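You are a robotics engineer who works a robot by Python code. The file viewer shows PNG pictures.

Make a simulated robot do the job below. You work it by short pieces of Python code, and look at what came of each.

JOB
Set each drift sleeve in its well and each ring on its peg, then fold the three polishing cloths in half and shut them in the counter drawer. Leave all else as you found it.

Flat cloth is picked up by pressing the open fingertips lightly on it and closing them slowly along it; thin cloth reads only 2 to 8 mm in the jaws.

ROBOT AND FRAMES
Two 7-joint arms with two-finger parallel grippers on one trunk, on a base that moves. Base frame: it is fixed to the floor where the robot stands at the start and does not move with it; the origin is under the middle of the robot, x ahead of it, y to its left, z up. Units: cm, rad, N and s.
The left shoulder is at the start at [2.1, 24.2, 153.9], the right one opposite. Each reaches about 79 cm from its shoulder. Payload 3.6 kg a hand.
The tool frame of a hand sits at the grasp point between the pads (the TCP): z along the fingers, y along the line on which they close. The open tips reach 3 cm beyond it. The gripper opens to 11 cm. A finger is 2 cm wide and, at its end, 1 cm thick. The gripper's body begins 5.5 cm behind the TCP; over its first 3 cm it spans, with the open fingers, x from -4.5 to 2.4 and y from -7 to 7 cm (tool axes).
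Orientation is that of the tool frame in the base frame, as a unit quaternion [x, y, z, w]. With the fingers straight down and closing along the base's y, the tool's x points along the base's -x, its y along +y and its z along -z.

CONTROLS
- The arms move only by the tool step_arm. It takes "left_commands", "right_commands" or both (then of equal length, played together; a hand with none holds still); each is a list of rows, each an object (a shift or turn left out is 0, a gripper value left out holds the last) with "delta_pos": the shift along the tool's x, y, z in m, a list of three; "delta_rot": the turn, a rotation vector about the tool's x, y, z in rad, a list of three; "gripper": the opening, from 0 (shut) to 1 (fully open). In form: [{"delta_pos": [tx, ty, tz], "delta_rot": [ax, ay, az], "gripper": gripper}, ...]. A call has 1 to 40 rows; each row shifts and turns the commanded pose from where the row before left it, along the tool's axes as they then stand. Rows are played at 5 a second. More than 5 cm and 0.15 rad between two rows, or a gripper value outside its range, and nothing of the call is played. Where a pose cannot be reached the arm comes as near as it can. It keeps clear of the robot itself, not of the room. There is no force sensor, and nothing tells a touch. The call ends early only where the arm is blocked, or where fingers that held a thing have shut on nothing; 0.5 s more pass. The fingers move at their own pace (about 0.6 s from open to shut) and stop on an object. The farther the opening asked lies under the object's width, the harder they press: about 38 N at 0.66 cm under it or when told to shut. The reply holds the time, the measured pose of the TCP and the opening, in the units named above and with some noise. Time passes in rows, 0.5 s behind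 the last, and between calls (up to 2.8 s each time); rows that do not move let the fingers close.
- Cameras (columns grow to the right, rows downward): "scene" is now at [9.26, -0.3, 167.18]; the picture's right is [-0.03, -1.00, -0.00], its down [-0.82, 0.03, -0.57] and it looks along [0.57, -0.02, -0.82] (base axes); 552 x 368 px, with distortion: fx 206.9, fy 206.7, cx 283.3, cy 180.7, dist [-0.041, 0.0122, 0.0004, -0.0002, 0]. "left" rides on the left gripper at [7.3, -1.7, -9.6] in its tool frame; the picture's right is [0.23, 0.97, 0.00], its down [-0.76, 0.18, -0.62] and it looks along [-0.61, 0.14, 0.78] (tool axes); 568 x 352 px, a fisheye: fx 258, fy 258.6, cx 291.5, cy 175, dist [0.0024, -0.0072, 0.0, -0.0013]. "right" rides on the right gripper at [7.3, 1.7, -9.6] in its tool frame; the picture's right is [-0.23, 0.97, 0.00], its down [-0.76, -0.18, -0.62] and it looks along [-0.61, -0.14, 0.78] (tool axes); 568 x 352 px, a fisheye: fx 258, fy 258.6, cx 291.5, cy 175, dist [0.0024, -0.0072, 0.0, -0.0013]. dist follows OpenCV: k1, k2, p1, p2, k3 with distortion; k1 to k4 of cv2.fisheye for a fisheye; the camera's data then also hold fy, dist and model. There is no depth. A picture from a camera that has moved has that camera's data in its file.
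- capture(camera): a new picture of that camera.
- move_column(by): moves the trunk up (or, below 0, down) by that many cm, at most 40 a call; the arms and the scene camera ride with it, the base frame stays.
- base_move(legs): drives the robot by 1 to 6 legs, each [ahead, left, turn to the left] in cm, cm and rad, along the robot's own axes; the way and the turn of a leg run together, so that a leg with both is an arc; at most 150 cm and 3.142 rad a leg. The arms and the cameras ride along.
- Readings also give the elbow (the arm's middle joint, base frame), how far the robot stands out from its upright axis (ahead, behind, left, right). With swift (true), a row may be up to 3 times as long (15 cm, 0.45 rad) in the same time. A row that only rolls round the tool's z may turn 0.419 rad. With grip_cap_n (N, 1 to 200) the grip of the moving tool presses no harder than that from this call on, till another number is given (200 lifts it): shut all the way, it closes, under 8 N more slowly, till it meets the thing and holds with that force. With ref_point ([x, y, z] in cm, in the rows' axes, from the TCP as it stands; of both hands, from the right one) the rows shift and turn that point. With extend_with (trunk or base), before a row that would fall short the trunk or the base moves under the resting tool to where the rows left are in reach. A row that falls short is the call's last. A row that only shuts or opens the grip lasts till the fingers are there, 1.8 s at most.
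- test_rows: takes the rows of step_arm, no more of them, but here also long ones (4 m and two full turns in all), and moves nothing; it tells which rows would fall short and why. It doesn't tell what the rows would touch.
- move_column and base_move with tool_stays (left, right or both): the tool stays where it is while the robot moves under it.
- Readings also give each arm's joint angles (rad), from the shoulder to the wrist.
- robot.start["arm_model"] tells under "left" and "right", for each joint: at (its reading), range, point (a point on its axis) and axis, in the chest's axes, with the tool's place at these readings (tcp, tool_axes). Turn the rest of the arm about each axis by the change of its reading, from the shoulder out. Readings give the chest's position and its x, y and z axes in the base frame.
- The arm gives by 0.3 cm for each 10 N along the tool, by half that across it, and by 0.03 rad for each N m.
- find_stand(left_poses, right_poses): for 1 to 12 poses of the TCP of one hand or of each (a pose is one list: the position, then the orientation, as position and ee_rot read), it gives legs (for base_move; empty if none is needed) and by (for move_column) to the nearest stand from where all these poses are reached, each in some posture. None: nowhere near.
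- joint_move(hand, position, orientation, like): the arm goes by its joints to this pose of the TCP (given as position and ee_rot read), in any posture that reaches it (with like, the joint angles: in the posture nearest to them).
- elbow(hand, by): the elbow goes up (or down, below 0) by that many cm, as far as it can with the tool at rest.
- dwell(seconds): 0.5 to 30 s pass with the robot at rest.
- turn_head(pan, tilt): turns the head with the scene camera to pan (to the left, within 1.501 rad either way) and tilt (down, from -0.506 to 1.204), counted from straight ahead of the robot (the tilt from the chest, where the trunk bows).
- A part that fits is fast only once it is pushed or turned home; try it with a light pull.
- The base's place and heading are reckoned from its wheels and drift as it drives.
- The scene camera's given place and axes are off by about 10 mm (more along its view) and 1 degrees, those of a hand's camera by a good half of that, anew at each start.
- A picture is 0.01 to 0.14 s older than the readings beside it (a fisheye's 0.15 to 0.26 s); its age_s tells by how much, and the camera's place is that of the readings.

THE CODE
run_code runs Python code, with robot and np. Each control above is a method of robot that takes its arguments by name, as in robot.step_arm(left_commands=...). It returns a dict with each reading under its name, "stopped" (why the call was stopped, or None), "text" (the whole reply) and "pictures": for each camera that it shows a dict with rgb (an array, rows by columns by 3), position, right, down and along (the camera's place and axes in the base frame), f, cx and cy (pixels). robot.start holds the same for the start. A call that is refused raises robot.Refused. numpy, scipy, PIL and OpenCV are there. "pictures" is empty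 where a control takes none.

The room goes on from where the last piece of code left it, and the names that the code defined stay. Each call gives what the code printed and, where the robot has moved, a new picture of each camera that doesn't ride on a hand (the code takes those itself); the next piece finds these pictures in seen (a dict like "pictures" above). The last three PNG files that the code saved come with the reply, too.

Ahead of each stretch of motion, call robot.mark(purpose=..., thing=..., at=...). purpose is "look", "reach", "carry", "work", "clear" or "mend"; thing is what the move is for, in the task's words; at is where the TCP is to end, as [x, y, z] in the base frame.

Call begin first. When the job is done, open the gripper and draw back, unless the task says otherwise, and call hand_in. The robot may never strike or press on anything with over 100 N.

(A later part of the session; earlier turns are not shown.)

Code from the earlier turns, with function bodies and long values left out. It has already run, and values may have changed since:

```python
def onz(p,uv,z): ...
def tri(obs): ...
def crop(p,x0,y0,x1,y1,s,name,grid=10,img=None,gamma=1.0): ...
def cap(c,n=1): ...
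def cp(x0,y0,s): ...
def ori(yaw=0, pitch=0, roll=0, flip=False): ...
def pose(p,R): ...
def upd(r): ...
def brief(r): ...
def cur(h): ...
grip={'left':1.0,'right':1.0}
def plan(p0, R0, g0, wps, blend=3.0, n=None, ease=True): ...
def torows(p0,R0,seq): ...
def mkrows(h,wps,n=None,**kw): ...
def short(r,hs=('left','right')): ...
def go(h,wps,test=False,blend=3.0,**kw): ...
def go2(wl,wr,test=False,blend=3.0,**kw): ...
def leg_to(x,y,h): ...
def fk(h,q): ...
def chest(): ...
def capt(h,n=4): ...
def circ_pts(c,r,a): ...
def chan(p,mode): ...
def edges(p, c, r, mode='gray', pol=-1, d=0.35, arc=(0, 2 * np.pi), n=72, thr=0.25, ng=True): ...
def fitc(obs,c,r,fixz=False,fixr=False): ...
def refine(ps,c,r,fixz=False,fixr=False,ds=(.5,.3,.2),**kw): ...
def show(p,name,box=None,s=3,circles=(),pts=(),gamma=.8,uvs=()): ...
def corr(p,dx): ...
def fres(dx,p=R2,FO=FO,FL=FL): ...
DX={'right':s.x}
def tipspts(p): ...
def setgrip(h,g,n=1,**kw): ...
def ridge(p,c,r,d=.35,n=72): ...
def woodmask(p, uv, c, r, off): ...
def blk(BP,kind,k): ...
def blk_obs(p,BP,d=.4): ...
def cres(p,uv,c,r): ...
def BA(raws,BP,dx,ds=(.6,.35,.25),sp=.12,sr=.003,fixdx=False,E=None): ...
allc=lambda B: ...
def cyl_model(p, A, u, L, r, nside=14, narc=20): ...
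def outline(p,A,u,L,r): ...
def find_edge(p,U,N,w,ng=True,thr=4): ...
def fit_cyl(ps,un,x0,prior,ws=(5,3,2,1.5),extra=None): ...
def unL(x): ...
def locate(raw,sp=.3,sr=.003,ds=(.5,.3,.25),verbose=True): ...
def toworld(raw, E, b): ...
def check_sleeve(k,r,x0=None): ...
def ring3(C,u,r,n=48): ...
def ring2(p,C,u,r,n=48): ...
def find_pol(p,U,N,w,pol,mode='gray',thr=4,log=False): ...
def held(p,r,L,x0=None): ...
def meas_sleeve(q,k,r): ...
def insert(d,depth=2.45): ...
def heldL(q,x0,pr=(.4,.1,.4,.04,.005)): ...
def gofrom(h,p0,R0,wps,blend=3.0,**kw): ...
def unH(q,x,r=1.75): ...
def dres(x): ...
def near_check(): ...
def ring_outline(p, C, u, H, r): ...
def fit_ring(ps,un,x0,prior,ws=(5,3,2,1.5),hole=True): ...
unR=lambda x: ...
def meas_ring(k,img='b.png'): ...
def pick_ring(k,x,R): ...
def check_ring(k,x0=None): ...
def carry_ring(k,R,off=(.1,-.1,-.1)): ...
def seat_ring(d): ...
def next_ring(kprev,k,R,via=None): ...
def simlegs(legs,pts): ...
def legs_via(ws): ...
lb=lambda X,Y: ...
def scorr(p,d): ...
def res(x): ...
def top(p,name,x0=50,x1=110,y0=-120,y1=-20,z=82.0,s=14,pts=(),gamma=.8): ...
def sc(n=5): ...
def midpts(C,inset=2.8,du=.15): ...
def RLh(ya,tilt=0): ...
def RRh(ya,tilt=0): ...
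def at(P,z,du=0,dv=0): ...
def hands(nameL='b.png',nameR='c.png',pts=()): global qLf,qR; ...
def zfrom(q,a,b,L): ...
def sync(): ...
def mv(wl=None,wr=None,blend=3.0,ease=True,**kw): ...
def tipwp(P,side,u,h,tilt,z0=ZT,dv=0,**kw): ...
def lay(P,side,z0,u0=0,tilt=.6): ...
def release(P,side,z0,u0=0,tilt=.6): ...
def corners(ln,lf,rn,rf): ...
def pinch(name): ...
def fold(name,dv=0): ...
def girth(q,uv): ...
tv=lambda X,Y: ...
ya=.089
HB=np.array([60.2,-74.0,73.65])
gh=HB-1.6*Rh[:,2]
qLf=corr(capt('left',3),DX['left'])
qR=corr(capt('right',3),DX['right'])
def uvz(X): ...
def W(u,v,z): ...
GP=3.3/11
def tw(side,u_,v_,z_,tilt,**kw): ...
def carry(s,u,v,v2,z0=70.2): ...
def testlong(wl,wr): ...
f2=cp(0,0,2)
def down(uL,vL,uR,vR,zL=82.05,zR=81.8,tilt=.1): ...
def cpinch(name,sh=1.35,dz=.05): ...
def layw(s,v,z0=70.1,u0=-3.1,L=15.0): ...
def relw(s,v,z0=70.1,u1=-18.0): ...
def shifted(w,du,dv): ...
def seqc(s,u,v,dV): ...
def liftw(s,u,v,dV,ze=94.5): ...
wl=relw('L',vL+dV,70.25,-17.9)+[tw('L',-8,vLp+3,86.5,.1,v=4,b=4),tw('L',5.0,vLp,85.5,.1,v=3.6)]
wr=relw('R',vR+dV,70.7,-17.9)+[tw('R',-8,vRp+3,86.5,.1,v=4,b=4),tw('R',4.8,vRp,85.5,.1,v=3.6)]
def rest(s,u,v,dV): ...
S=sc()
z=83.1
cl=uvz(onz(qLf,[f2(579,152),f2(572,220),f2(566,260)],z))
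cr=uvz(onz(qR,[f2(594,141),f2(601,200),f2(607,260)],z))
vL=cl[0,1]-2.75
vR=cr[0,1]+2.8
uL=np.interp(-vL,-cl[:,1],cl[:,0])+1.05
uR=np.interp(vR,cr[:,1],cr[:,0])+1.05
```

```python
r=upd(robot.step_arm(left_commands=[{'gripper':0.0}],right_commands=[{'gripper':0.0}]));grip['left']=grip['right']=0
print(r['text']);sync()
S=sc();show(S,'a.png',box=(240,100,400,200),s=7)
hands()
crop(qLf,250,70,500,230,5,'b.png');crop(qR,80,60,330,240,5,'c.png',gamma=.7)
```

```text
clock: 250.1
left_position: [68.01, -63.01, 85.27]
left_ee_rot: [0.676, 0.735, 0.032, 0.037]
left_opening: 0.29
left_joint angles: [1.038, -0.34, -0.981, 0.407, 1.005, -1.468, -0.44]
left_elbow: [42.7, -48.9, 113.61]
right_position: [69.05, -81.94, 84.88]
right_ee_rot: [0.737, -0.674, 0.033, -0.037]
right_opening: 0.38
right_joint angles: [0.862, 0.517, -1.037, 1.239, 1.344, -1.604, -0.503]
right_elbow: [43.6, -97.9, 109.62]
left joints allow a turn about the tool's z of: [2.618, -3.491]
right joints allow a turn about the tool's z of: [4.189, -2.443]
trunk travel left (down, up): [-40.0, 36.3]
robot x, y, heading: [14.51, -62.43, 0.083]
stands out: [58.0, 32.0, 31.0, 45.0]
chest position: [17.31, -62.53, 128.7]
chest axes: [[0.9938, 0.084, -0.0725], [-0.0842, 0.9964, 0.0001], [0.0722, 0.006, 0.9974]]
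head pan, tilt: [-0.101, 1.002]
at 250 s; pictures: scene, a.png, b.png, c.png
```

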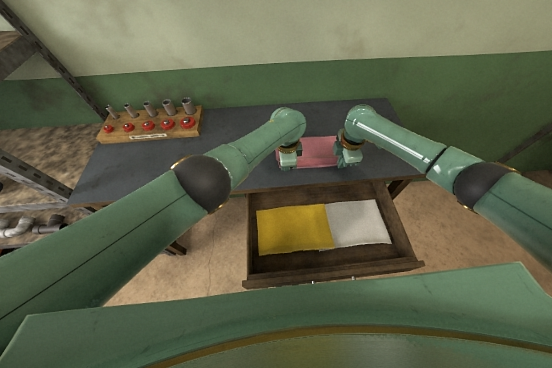

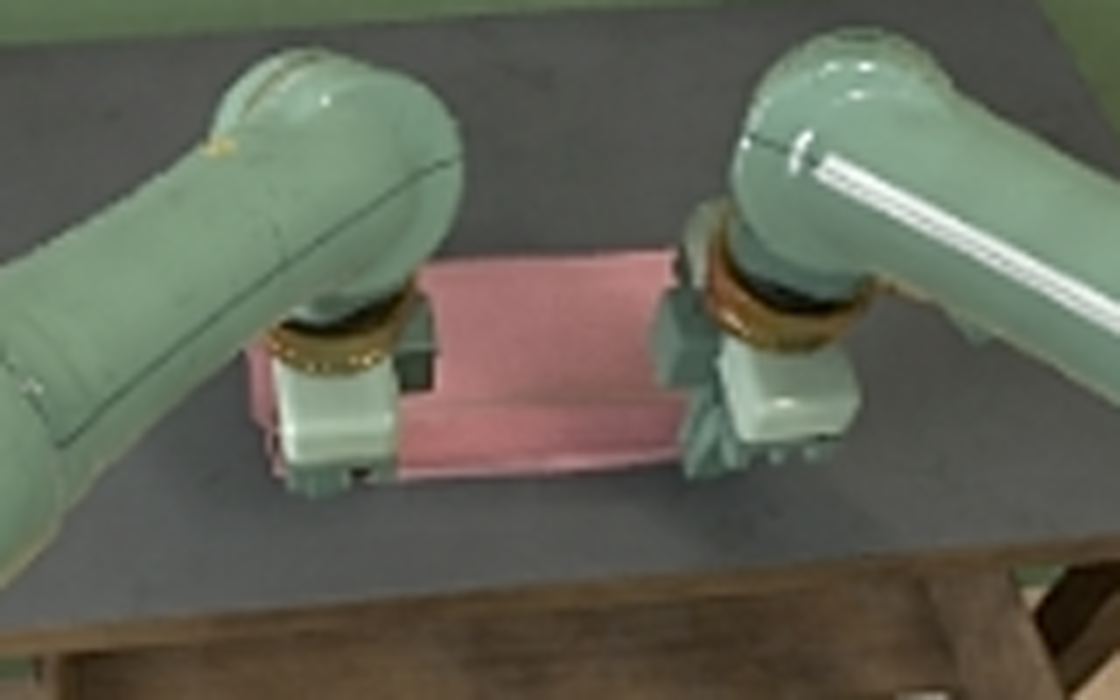

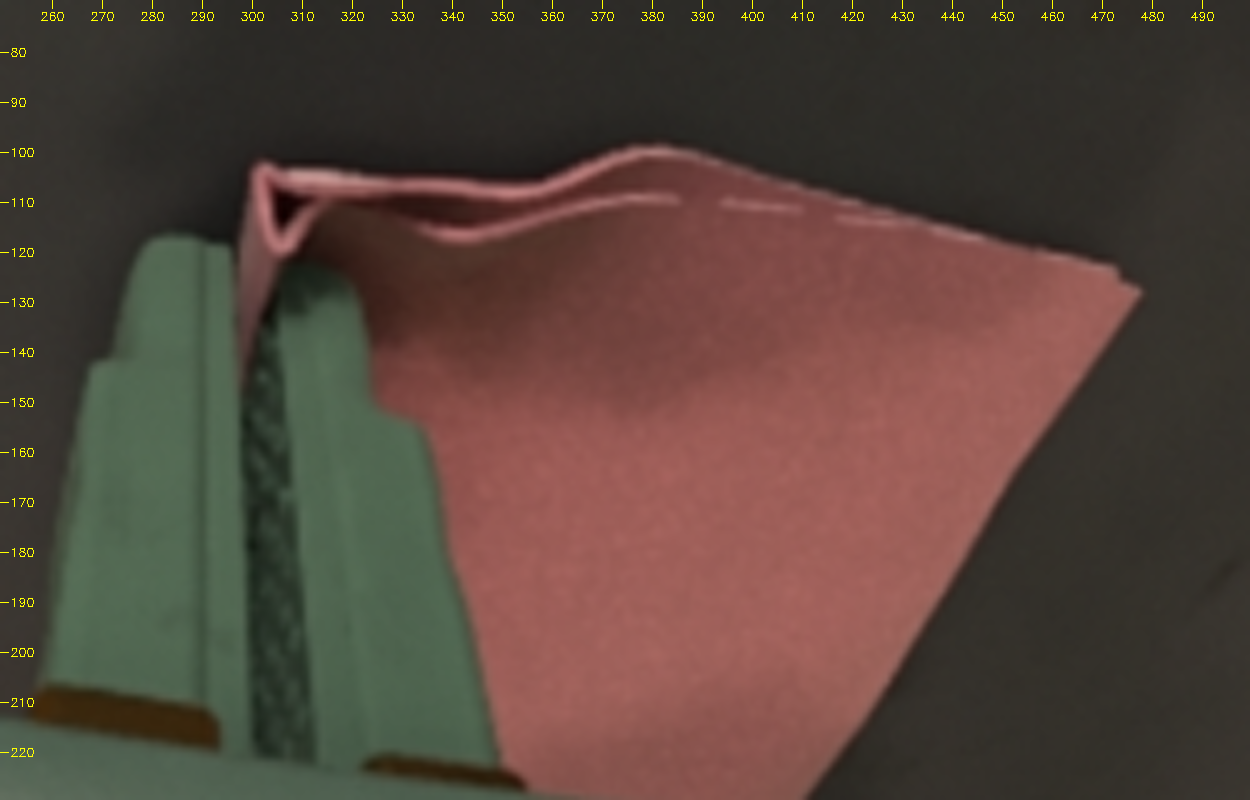

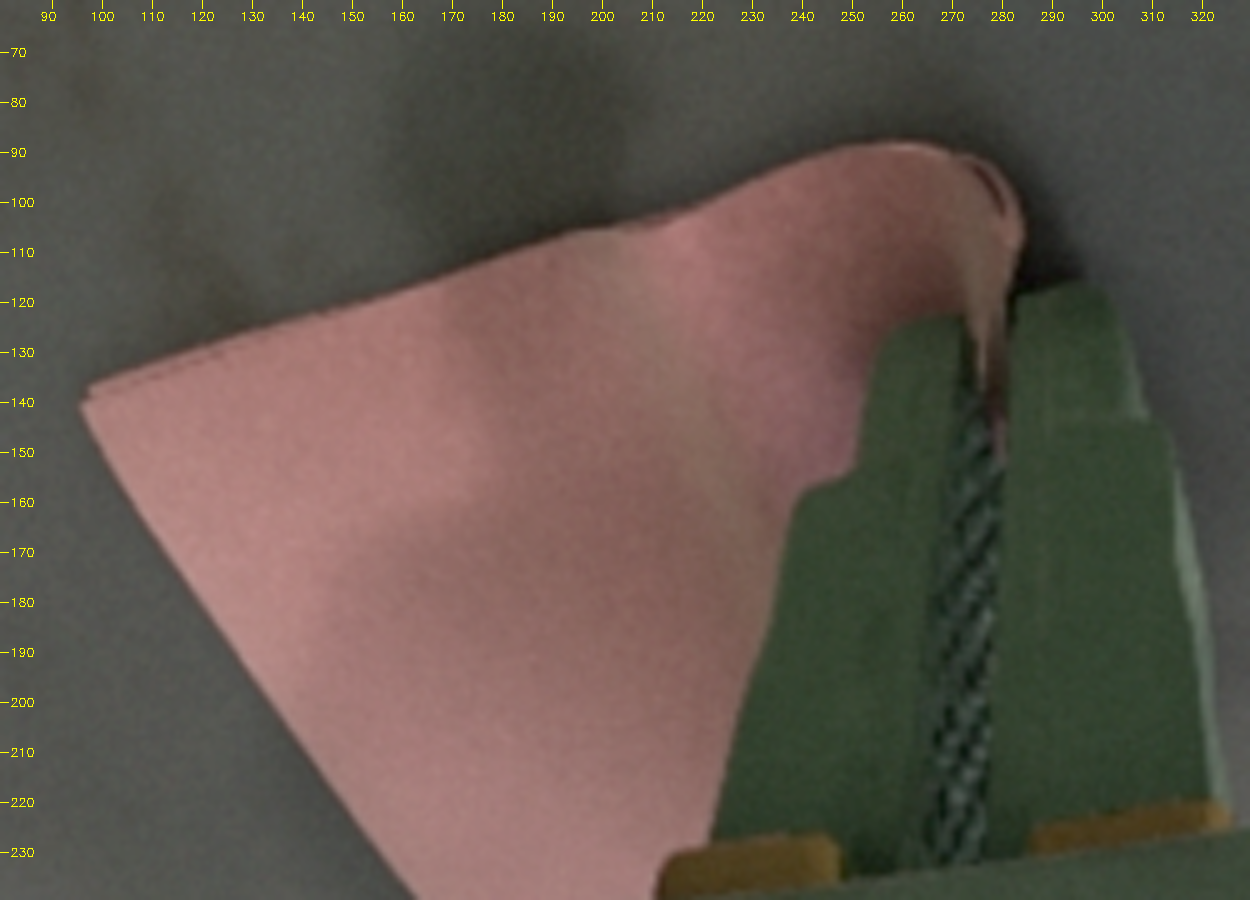

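```python
def liftp(s,u,v): return [tw(s,u-1.8,v,90,.1,v=2.4,b=3),tw(s,u-5.5,v,97,.1,v=2.6,b=2.5),tw(s,-3.1,v,97.3,.1,v=2.2,b=2),tw(s,-3.3,v,93,.1,v=2.4)]
wl,wr=liftp('L',6.9,vL),liftp('R',6.35,vR)
go2(wl,wr,test=True)
testlong(wl+layw('L',vL,71.1)+relw('L',vL,71.1),wr+layw('R',vR,70.9)+relw('R',vR,70.9))
```

```text
12 every row is in reach
every row is in reach
at 250 s; pictures: scene
```

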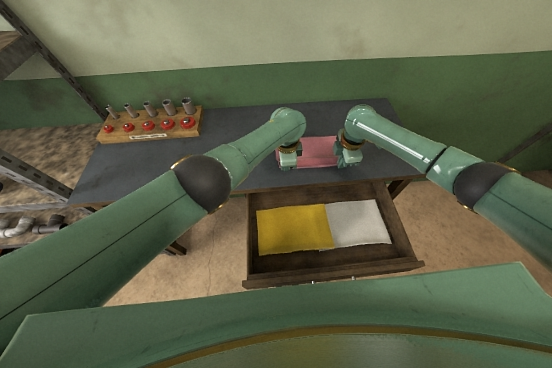

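```python
robot.mark(purpose='carry',thing='folded pink polishing cloth',at=[float(v) for v in layw('R',vR,70.9)[-1]['p']])
mv(wl,wr)
S=sc();show(S,'a.png',box=(180,100,440,310),s=4)
hands()
```

```text
t 253.0 stopped: None []
  left [57.83, -63.65, 95.9] lag [ 0.072 -0.026 -0.085] open 0.29 elbow [41.11, -39.89, 108.22]
  right [59.55, -82.76, 95.93] lag [ 0.079  0.068 -0.055] open 0.22 elbow [40.61, -106.39, 114.0]
at 254 s; pictures: scene, a.png, b.png, c.png
```

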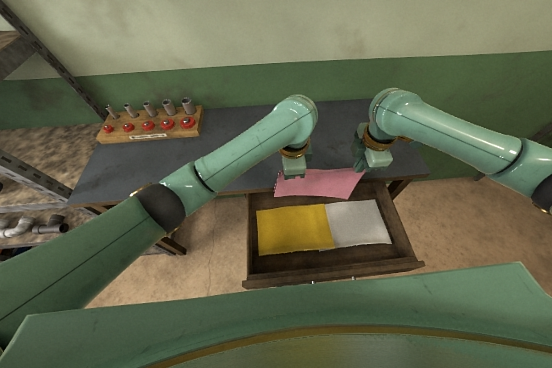

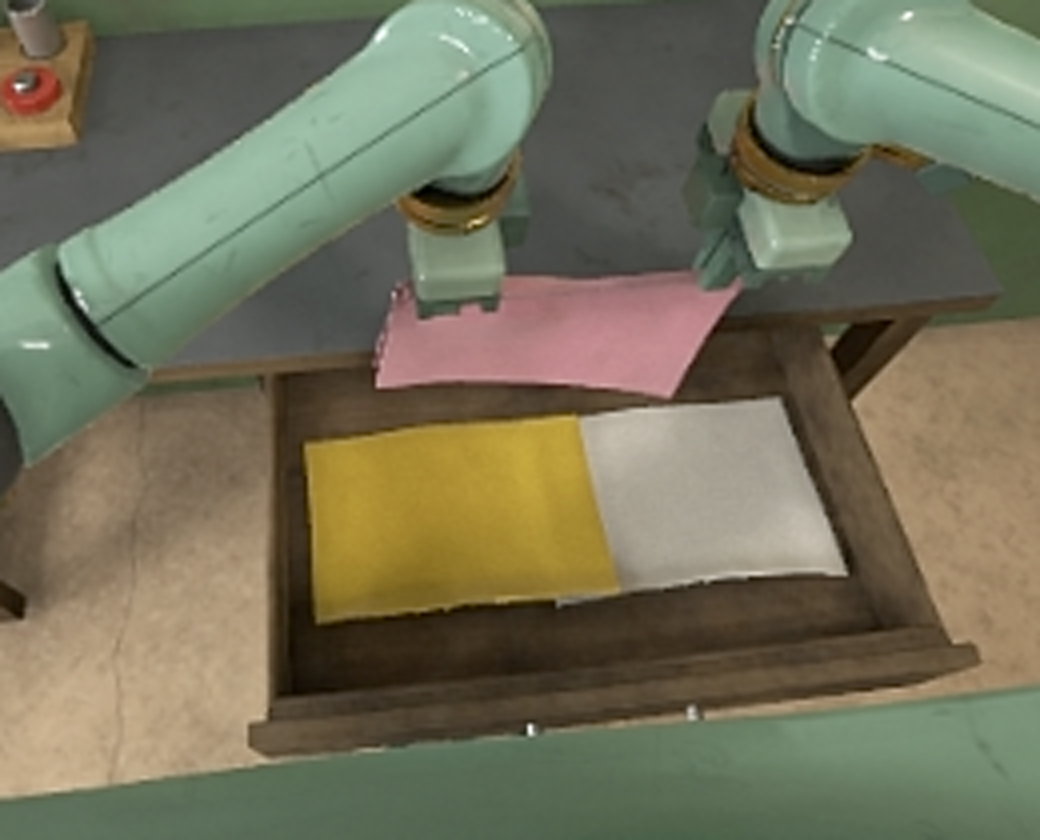

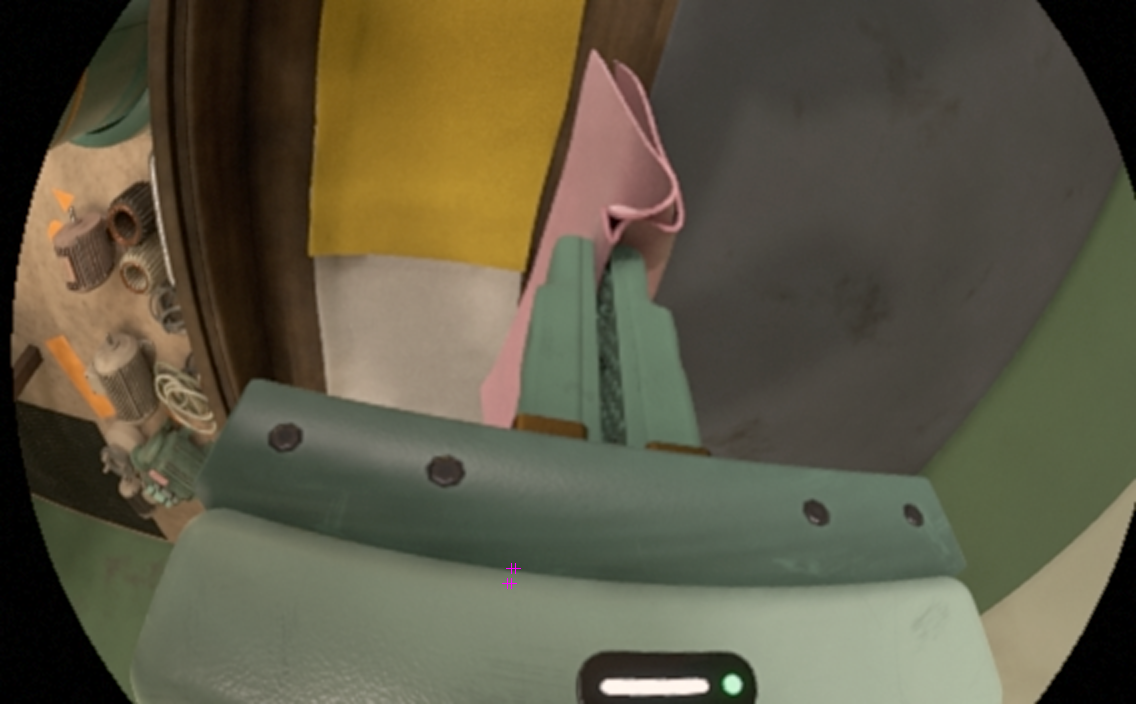

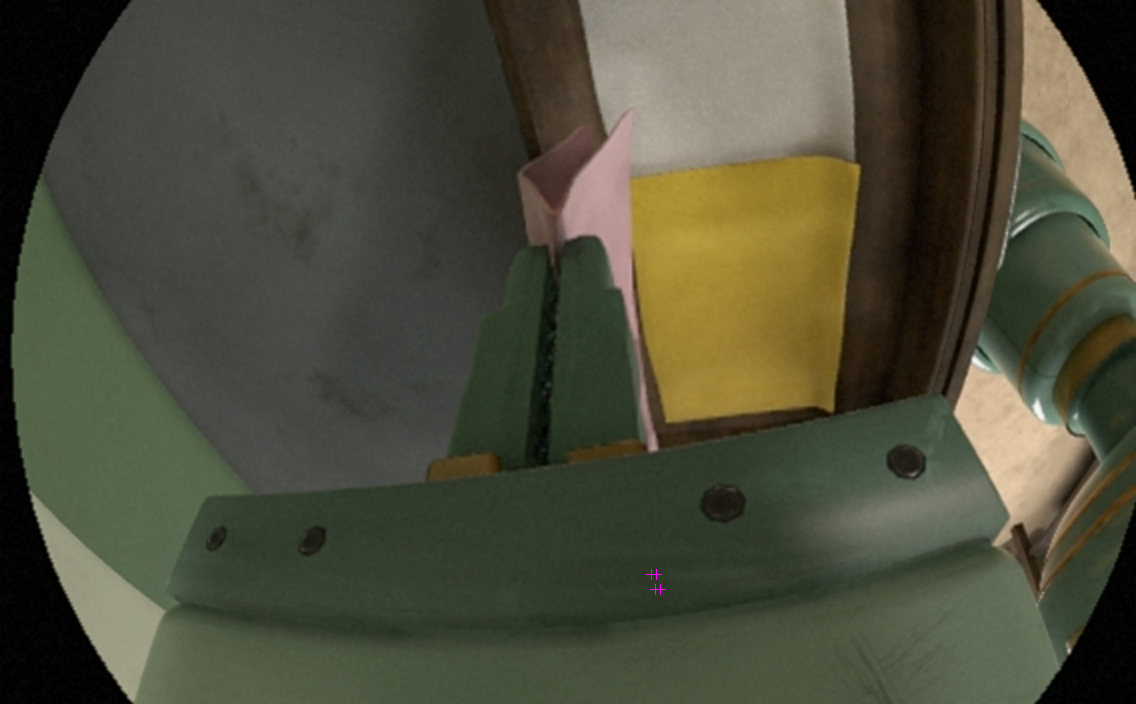

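```python
a=cp(180,100,4)
for s_,q,r_ in(((376,388),qLf,(594,50)),((671,398),qR,(631,109))):
    X,e=tri([(S,a(*s_)),(q,f2(*r_))]);print(uvz(X),e)
crop(qLf,240,15,380,165,7,'b.png');crop(S,260,150,380,210,10,'a.png')
```

```text
[[-2.95 48.94 80.64]] [0.1, 0.1]
[[-4.91 24.12 78.01]] [0.15, 0.15]
at 254 s; pictures: b.png, a.png
```

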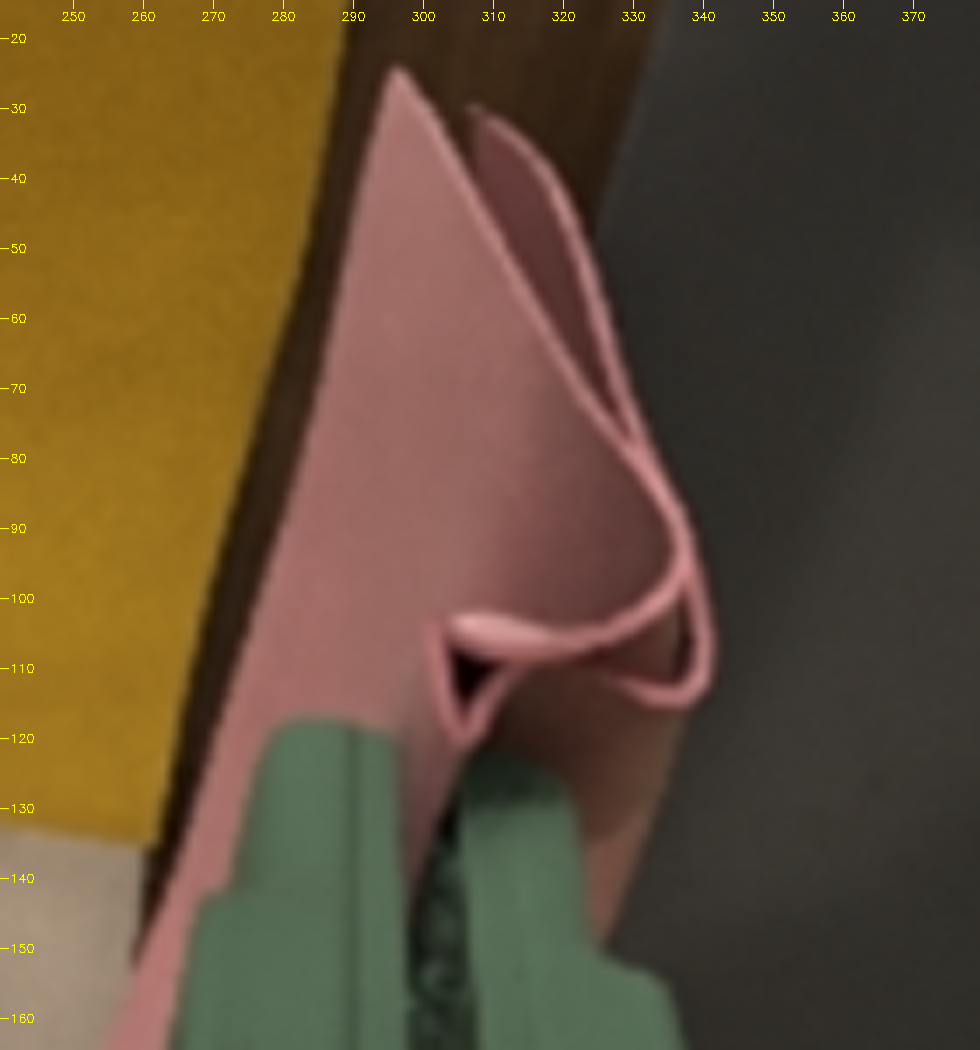

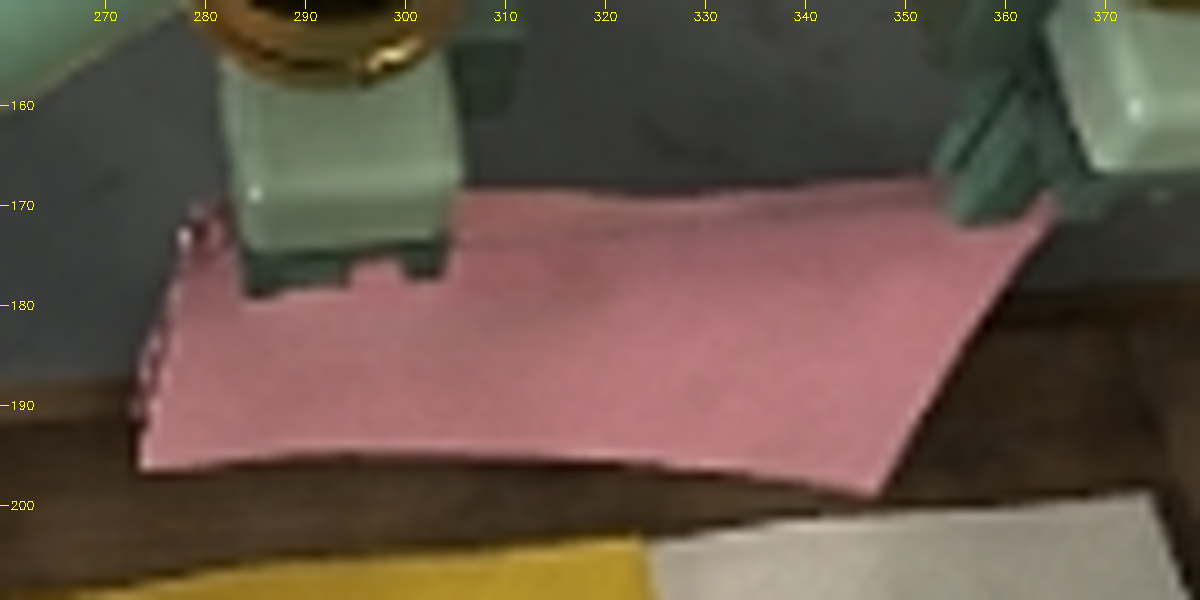

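```python
zl,zr=71.1,70.9
wl=[tw('L',-3.7,vL,zl+13.0,.1,t=3.5,b=1.5),tw('L',-6.6,vL,zl+11.9,.1,t=1.5),tw('L',-12.4,vL,zl+7.3,.12,t=3.6),tw('L',-18.5,vL,zl+1.5,.14,t=4.2)]
wr=[tw('R',-3.7,vR,zr+15.7,.1,t=3.5,b=1.5),tw('R',-6.8,vR,zr+14.2,.1,t=1.5),tw('R',-12.6,vR,zr+8.4,.12,t=3.6),tw('R',-18.7,vR,zr+1.5,.14,t=4.2)]
go2(wl,wr,test=True)
mv(wl,wr)
S=sc();show(S,'a.png',box=(180,100,440,310),s=4)
hands()
```

```text
14 every row is in reach
t 257.5 stopped: None []
  left [42.53, -64.99, 75.59] lag [ 0.031 -0.004  0.019] open 0.29 elbow [30.2, -38.51, 100.01]
  right [44.06, -84.14, 75.4] lag [0.046 0.067 0.029] open 0.22 elbow [29.81, -107.6, 107.12]
at 257 s; pictures: scene, a.png, b.png, c.png
```

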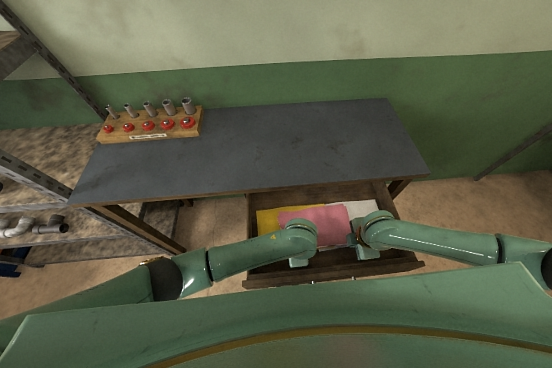

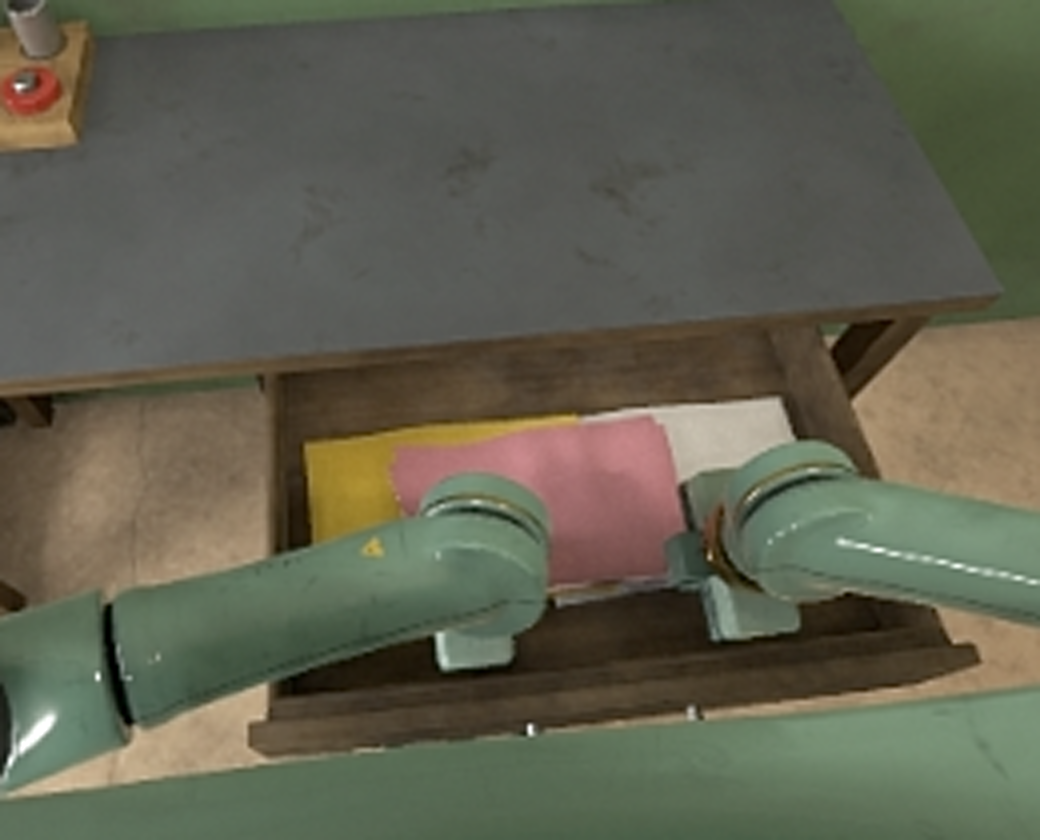

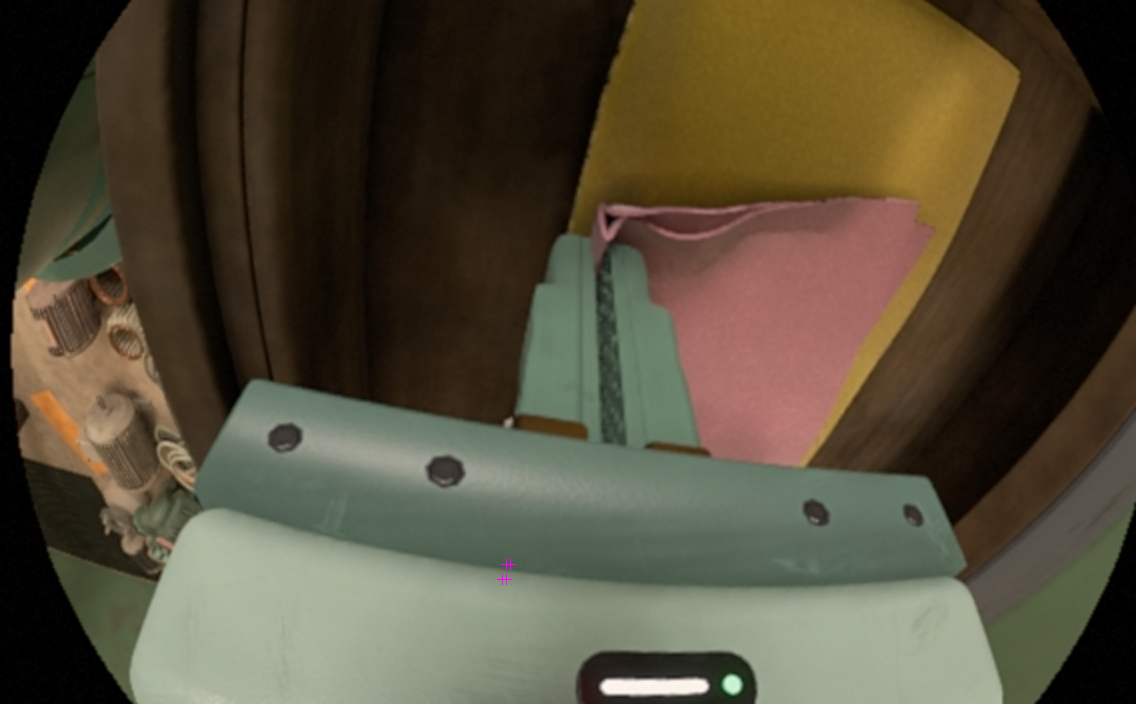

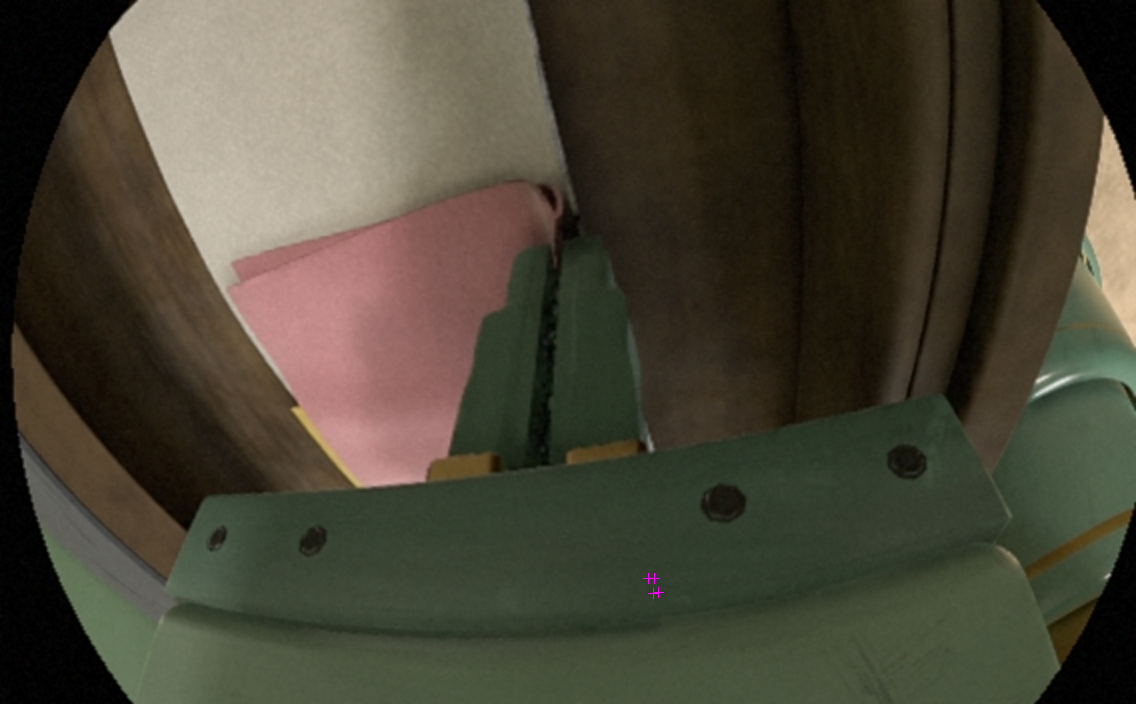

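```python
a=cp(180,100,4)
print('posts',uvz(onz(S,[a(531,728),a(693,713)],73.65)),'HB',uvz(HB),'gh',uvz(gh))
Rr=RRh(ya,.85)
def hp(u,v,back=0): return W(u,v,73.65)-(1.6+back)*Rr[:,2]
ub=-31.8
for vh in (33.4,31,29.5):
    wr=relw('R',vR,70.9,-18.7)+[tw('R',-27,vR,86,.5),dict(p=hp(ub,vh,4.5)+[1,0,6],R=Rr),dict(p=hp(ub,vh,4.5),R=Rr),dict(p=hp(ub,vh)),dict(p=hp(-17,vh)),dict(p=hp(-2,vh)),dict(p=hp(-2,vh,5))]
    wl=relw('L',vL,71.1,-18.5)+[tw('L',-16,66,90,.2)];wl+= [dict()]*(len(wr)-len(wl))
    print(vh,end=' ');testlong(wl,wr)
```

```text
posts [[-28.58  39.65  73.65]
 [-28.86  27.49  73.65]] HB [[-2.09 33.52 73.65]] gh [[-3.29 33.52 74.71]]
33.4 right hand would fall short: row 4 (row 4: joint 4 at its end (1 is at the shoulder); short by 1.7 cm and 0.07 rad; another posture of the arm reaches the last pose; with extend_with the robot looks for a place from which the rows are in reach)
31 right hand would fall short: row 4 (row 4: joint 4 at its end (1 is at the shoulder); short by 1.7 cm and 0.07 rad; another posture of the arm reaches the last pose; with extend_with the robot looks for a place from which the rows are in reach)
29.5 right hand would fall short: row 4 (row 4: joint 4 at its end (1 is at the shoulder); short by 1.7 cm and 0.07 rad; another posture of the arm reaches the last pose; with extend_with the robot looks for a place from which the rows are in reach)
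at 257 s; pictures: scene
```

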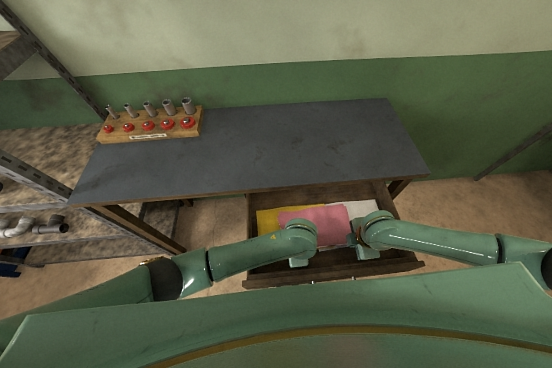

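```python
for vh in (33.4,31.5):
    wr=relw('R',vR,70.9,-18.7)[:2]+[tw('R',-21,vR,82.5,.15,g=GP,v=3.2,b=3),tw('R',-28,vR+2,82.3,.55,v=3,b=2),tw('R',-33.8,vh,80.5,.85,v=3,b=2),dict(p=hp(ub,vh,4.2),R=Rr,v=2.5)]
    wl=relw('L',vL,71.1,-18.5)+[tw('L',-16,68,88,.2)]
    go2(wl,wr,test=True)
    w2=wr+[dict(p=hp(ub,vh)),dict(p=hp(-17,vh)),dict(p=hp(-2,vh)),dict(p=hp(-2,vh,5))]
    print(vh,end=' ');testlong(wl+[dict()]*(len(w2)-len(wl)),w2)
```

```text
16 every row is in reach
33.4 every row is in reach
16 every row is in reach
31.5 every row is in reach
at 257 s; pictures: scene
```

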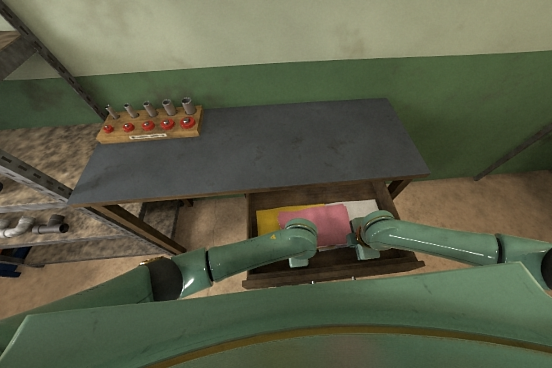

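```python
vh=32.5
def rel2(s,v,z0,u1): return [tw(s,u1-.1,v,z0+1.6,.14,g=2.2/11,t=2,b=0),tw(s,u1-1.9,v,z0+2.5,.1,t=1.7,b=1.2)]
wr=rel2('R',vR,70.9,-18.7)+[tw('R',-20.3,vR,82.8,.12,t=3.2,b=2.5),tw('R',-28,vR+3,82.5,.55,t=3.8,b=2,g=GP),tw('R',-33.9,vh,80.7,.85,t=3,b=2),dict(p=hp(ub,vh,4.2),R=Rr,t=2.3)]
wl=rel2('L',vL,71.1,-18.5)+[tw('L',-20.1,vL,83,.12,t=3.2,b=2.5),tw('L',-16,68,88,.2,t=9.1,g=GP)]
go2(wl,wr,test=True)
robot.mark(purpose='reach',thing='drawer handle',at=[float(v) for v in wr[-1]['p']])
mv(wl,wr)
S=sc();show(S,'a.png',box=(220,160,440,310),s=6)
hands(pts=[W(ub,v,73.65) for v in(27.5,32.5,39.5)])
```

```text
17 every row is in reach
t 261.7 stopped: None []
  left [42.69, -40.93, 90.92] lag [ 0.004  0.014 -0.02 ] open 3.39 elbow [24.11, -16.6, 107.11]
  right [26.37, -78.04, 77.38] lag [ 0.013  0.002 -0.098] open 3.26 elbow [16.52, -104.49, 103.52]
at 262 s; pictures: scene, a.png, b.png, c.png
```

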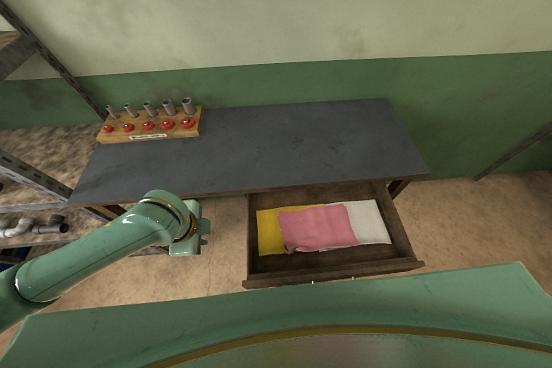

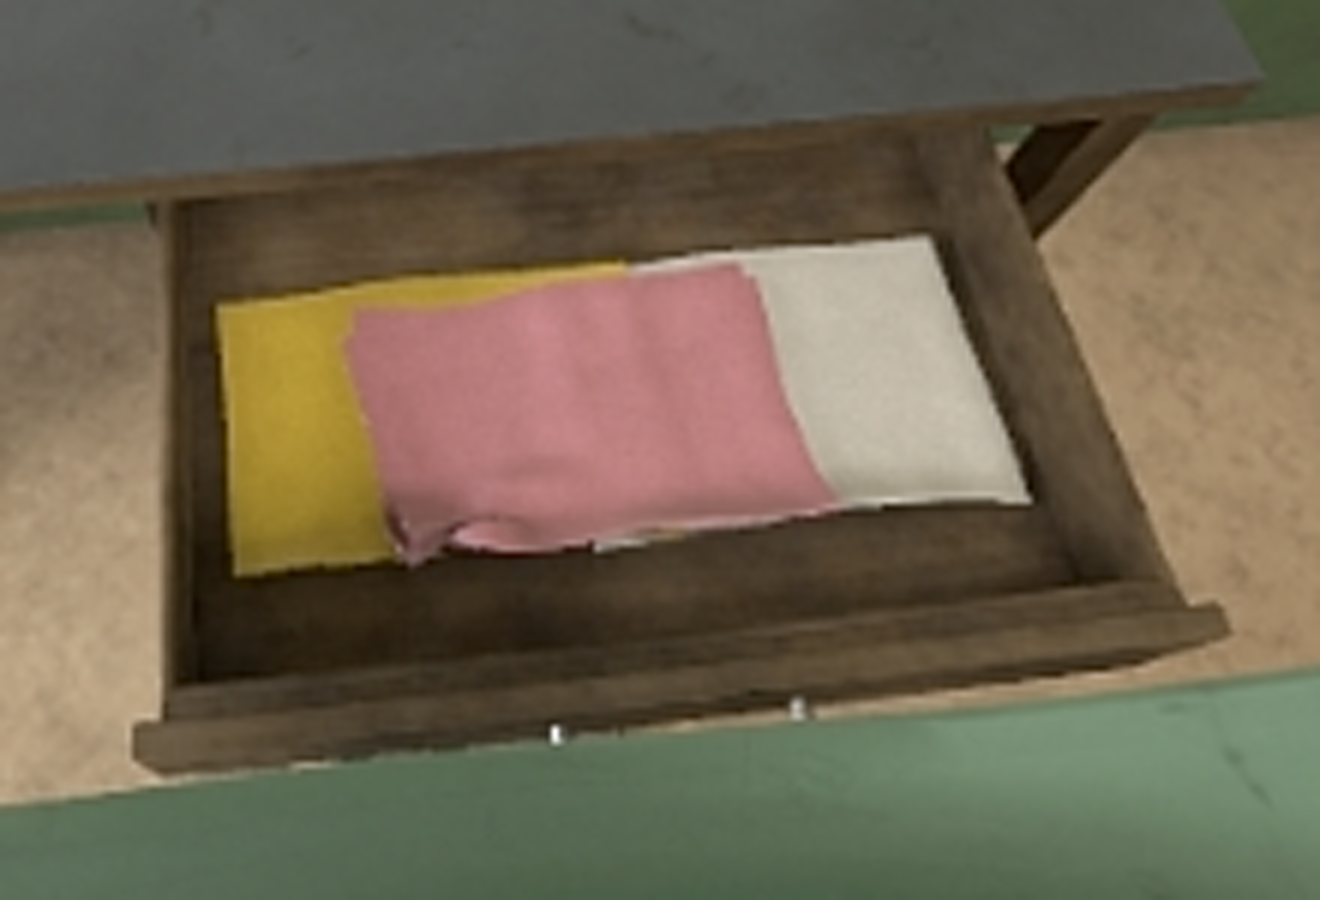

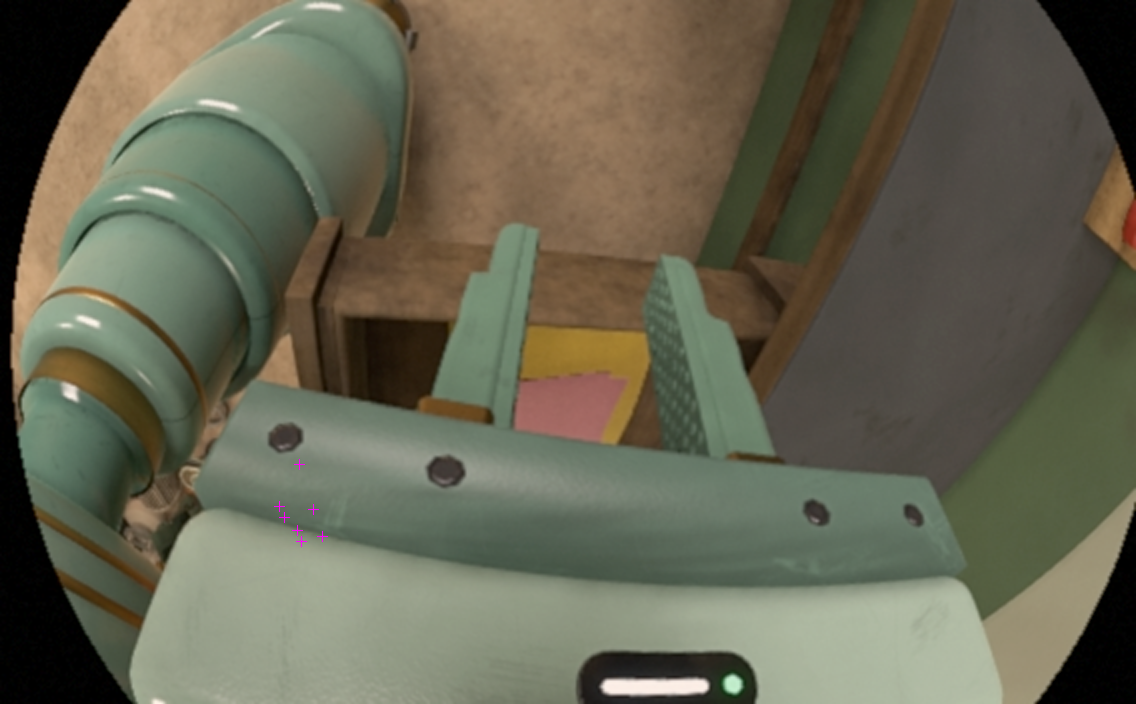

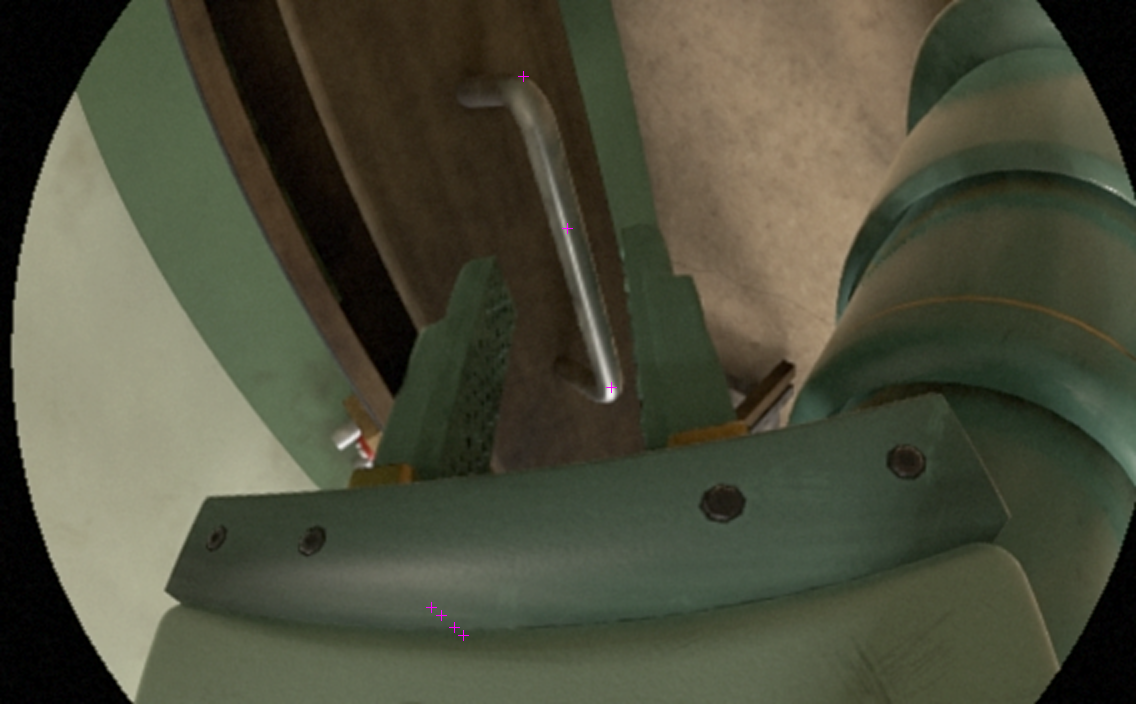

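```python
S=sc(12)
crop(S,268,196,368,262,13,'a.png',gamma=.8)
top(S,'b.png',38,66,-100,-48,z=71.6,s=24)
a=cp(220,160,6)
print(uvz(onz(S,[a(354,308),a(345,343),a(412,567),a(838,505),a(757,278),a(740,262),a(490,300),a(530,553)],71.6)))
```

```text
[[ -4.12  47.55  71.6 ]
 [ -6.31  48.28  71.6 ]
 [-19.56  45.76  71.6 ]
 [-18.71  21.91  71.6 ]
 [ -4.68  22.86  71.6 ]
 [ -3.51  23.63  71.6 ]
 [ -4.44  39.33  71.6 ]
 [-19.47  39.31  71.6 ]]
at 262 s; pictures: a.png, b.png
```

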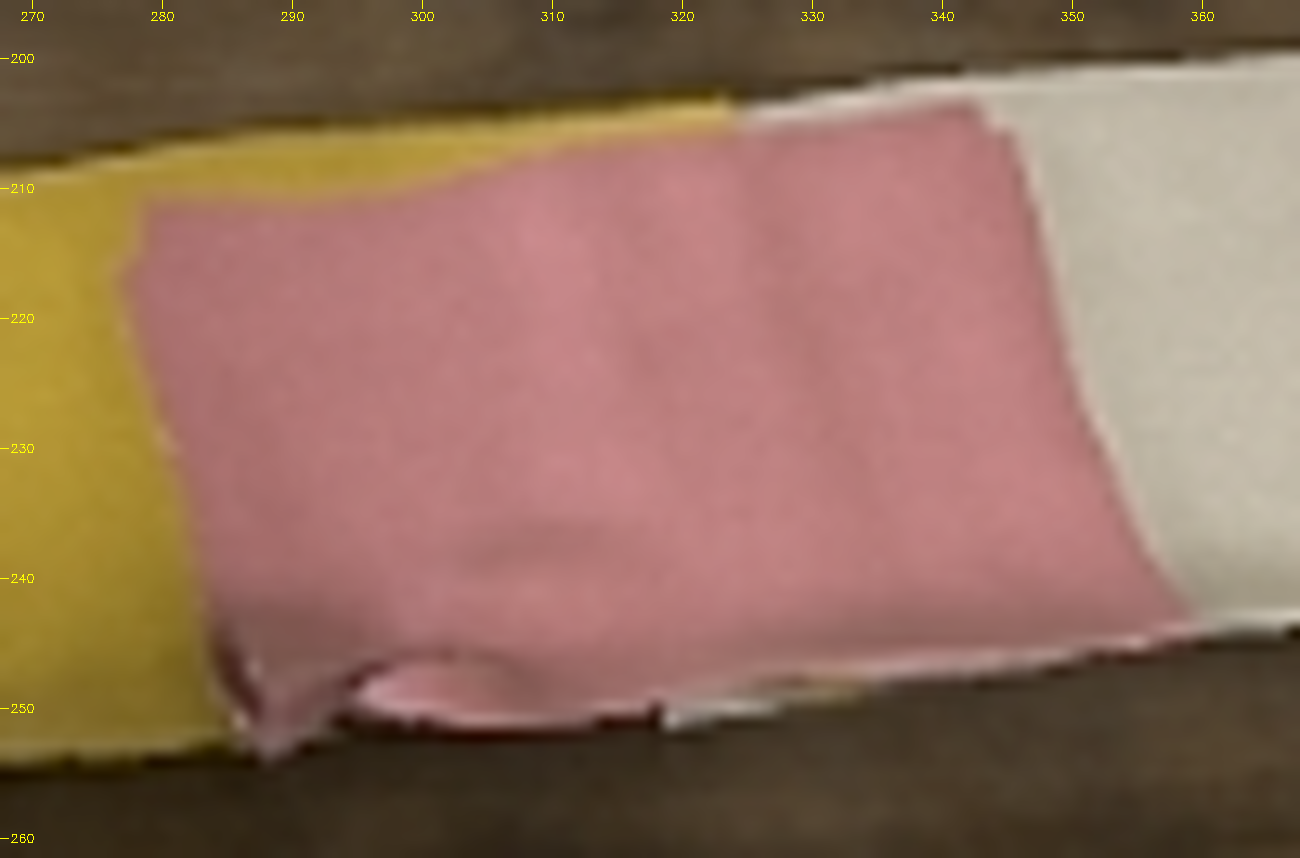

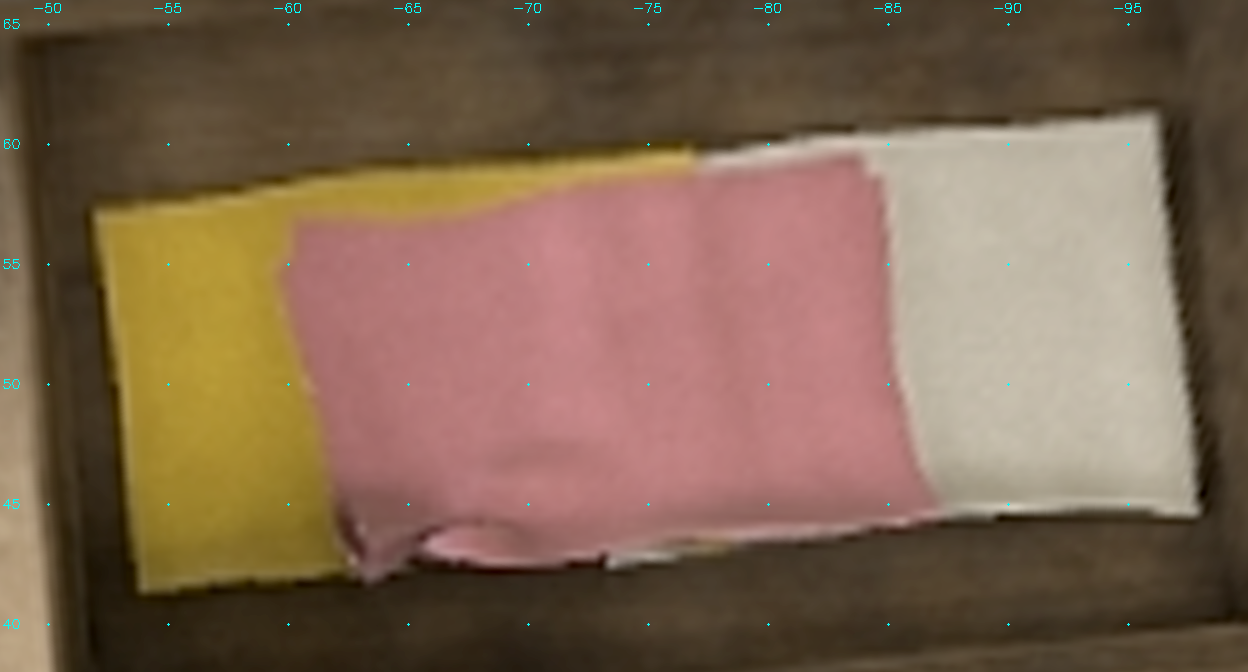

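```python
S0=S
wl=[tw('L',-14.5,46,82,.12,v=4,b=4,g=.05),tw('L',-13.5,42.5,77,.1,v=2.5,g=.05)]
go('left',wl,test=True)
robot.mark(purpose='mend',thing='smooth the pucker in the pink polishing cloth',at=[float(v) for v in tw('L',-21,42.5,72.4,.1)['p']])
mv(wl,None)
qLf=corr(capt('left',5),DX['left']);show(qLf,'b.png',s=2);crop(qLf,170,50,330,200,7,'c.png',gamma=.7)
```

```text
10 every row is in reach
t 264.3 stopped: None []
  left [47.76, -66.01, 79.87] lag [ 0.022  0.085 -0.115] open 0.58 elbow [32.88, -40.49, 101.5]
at 264 s; pictures: scene, b.png, c.png
```

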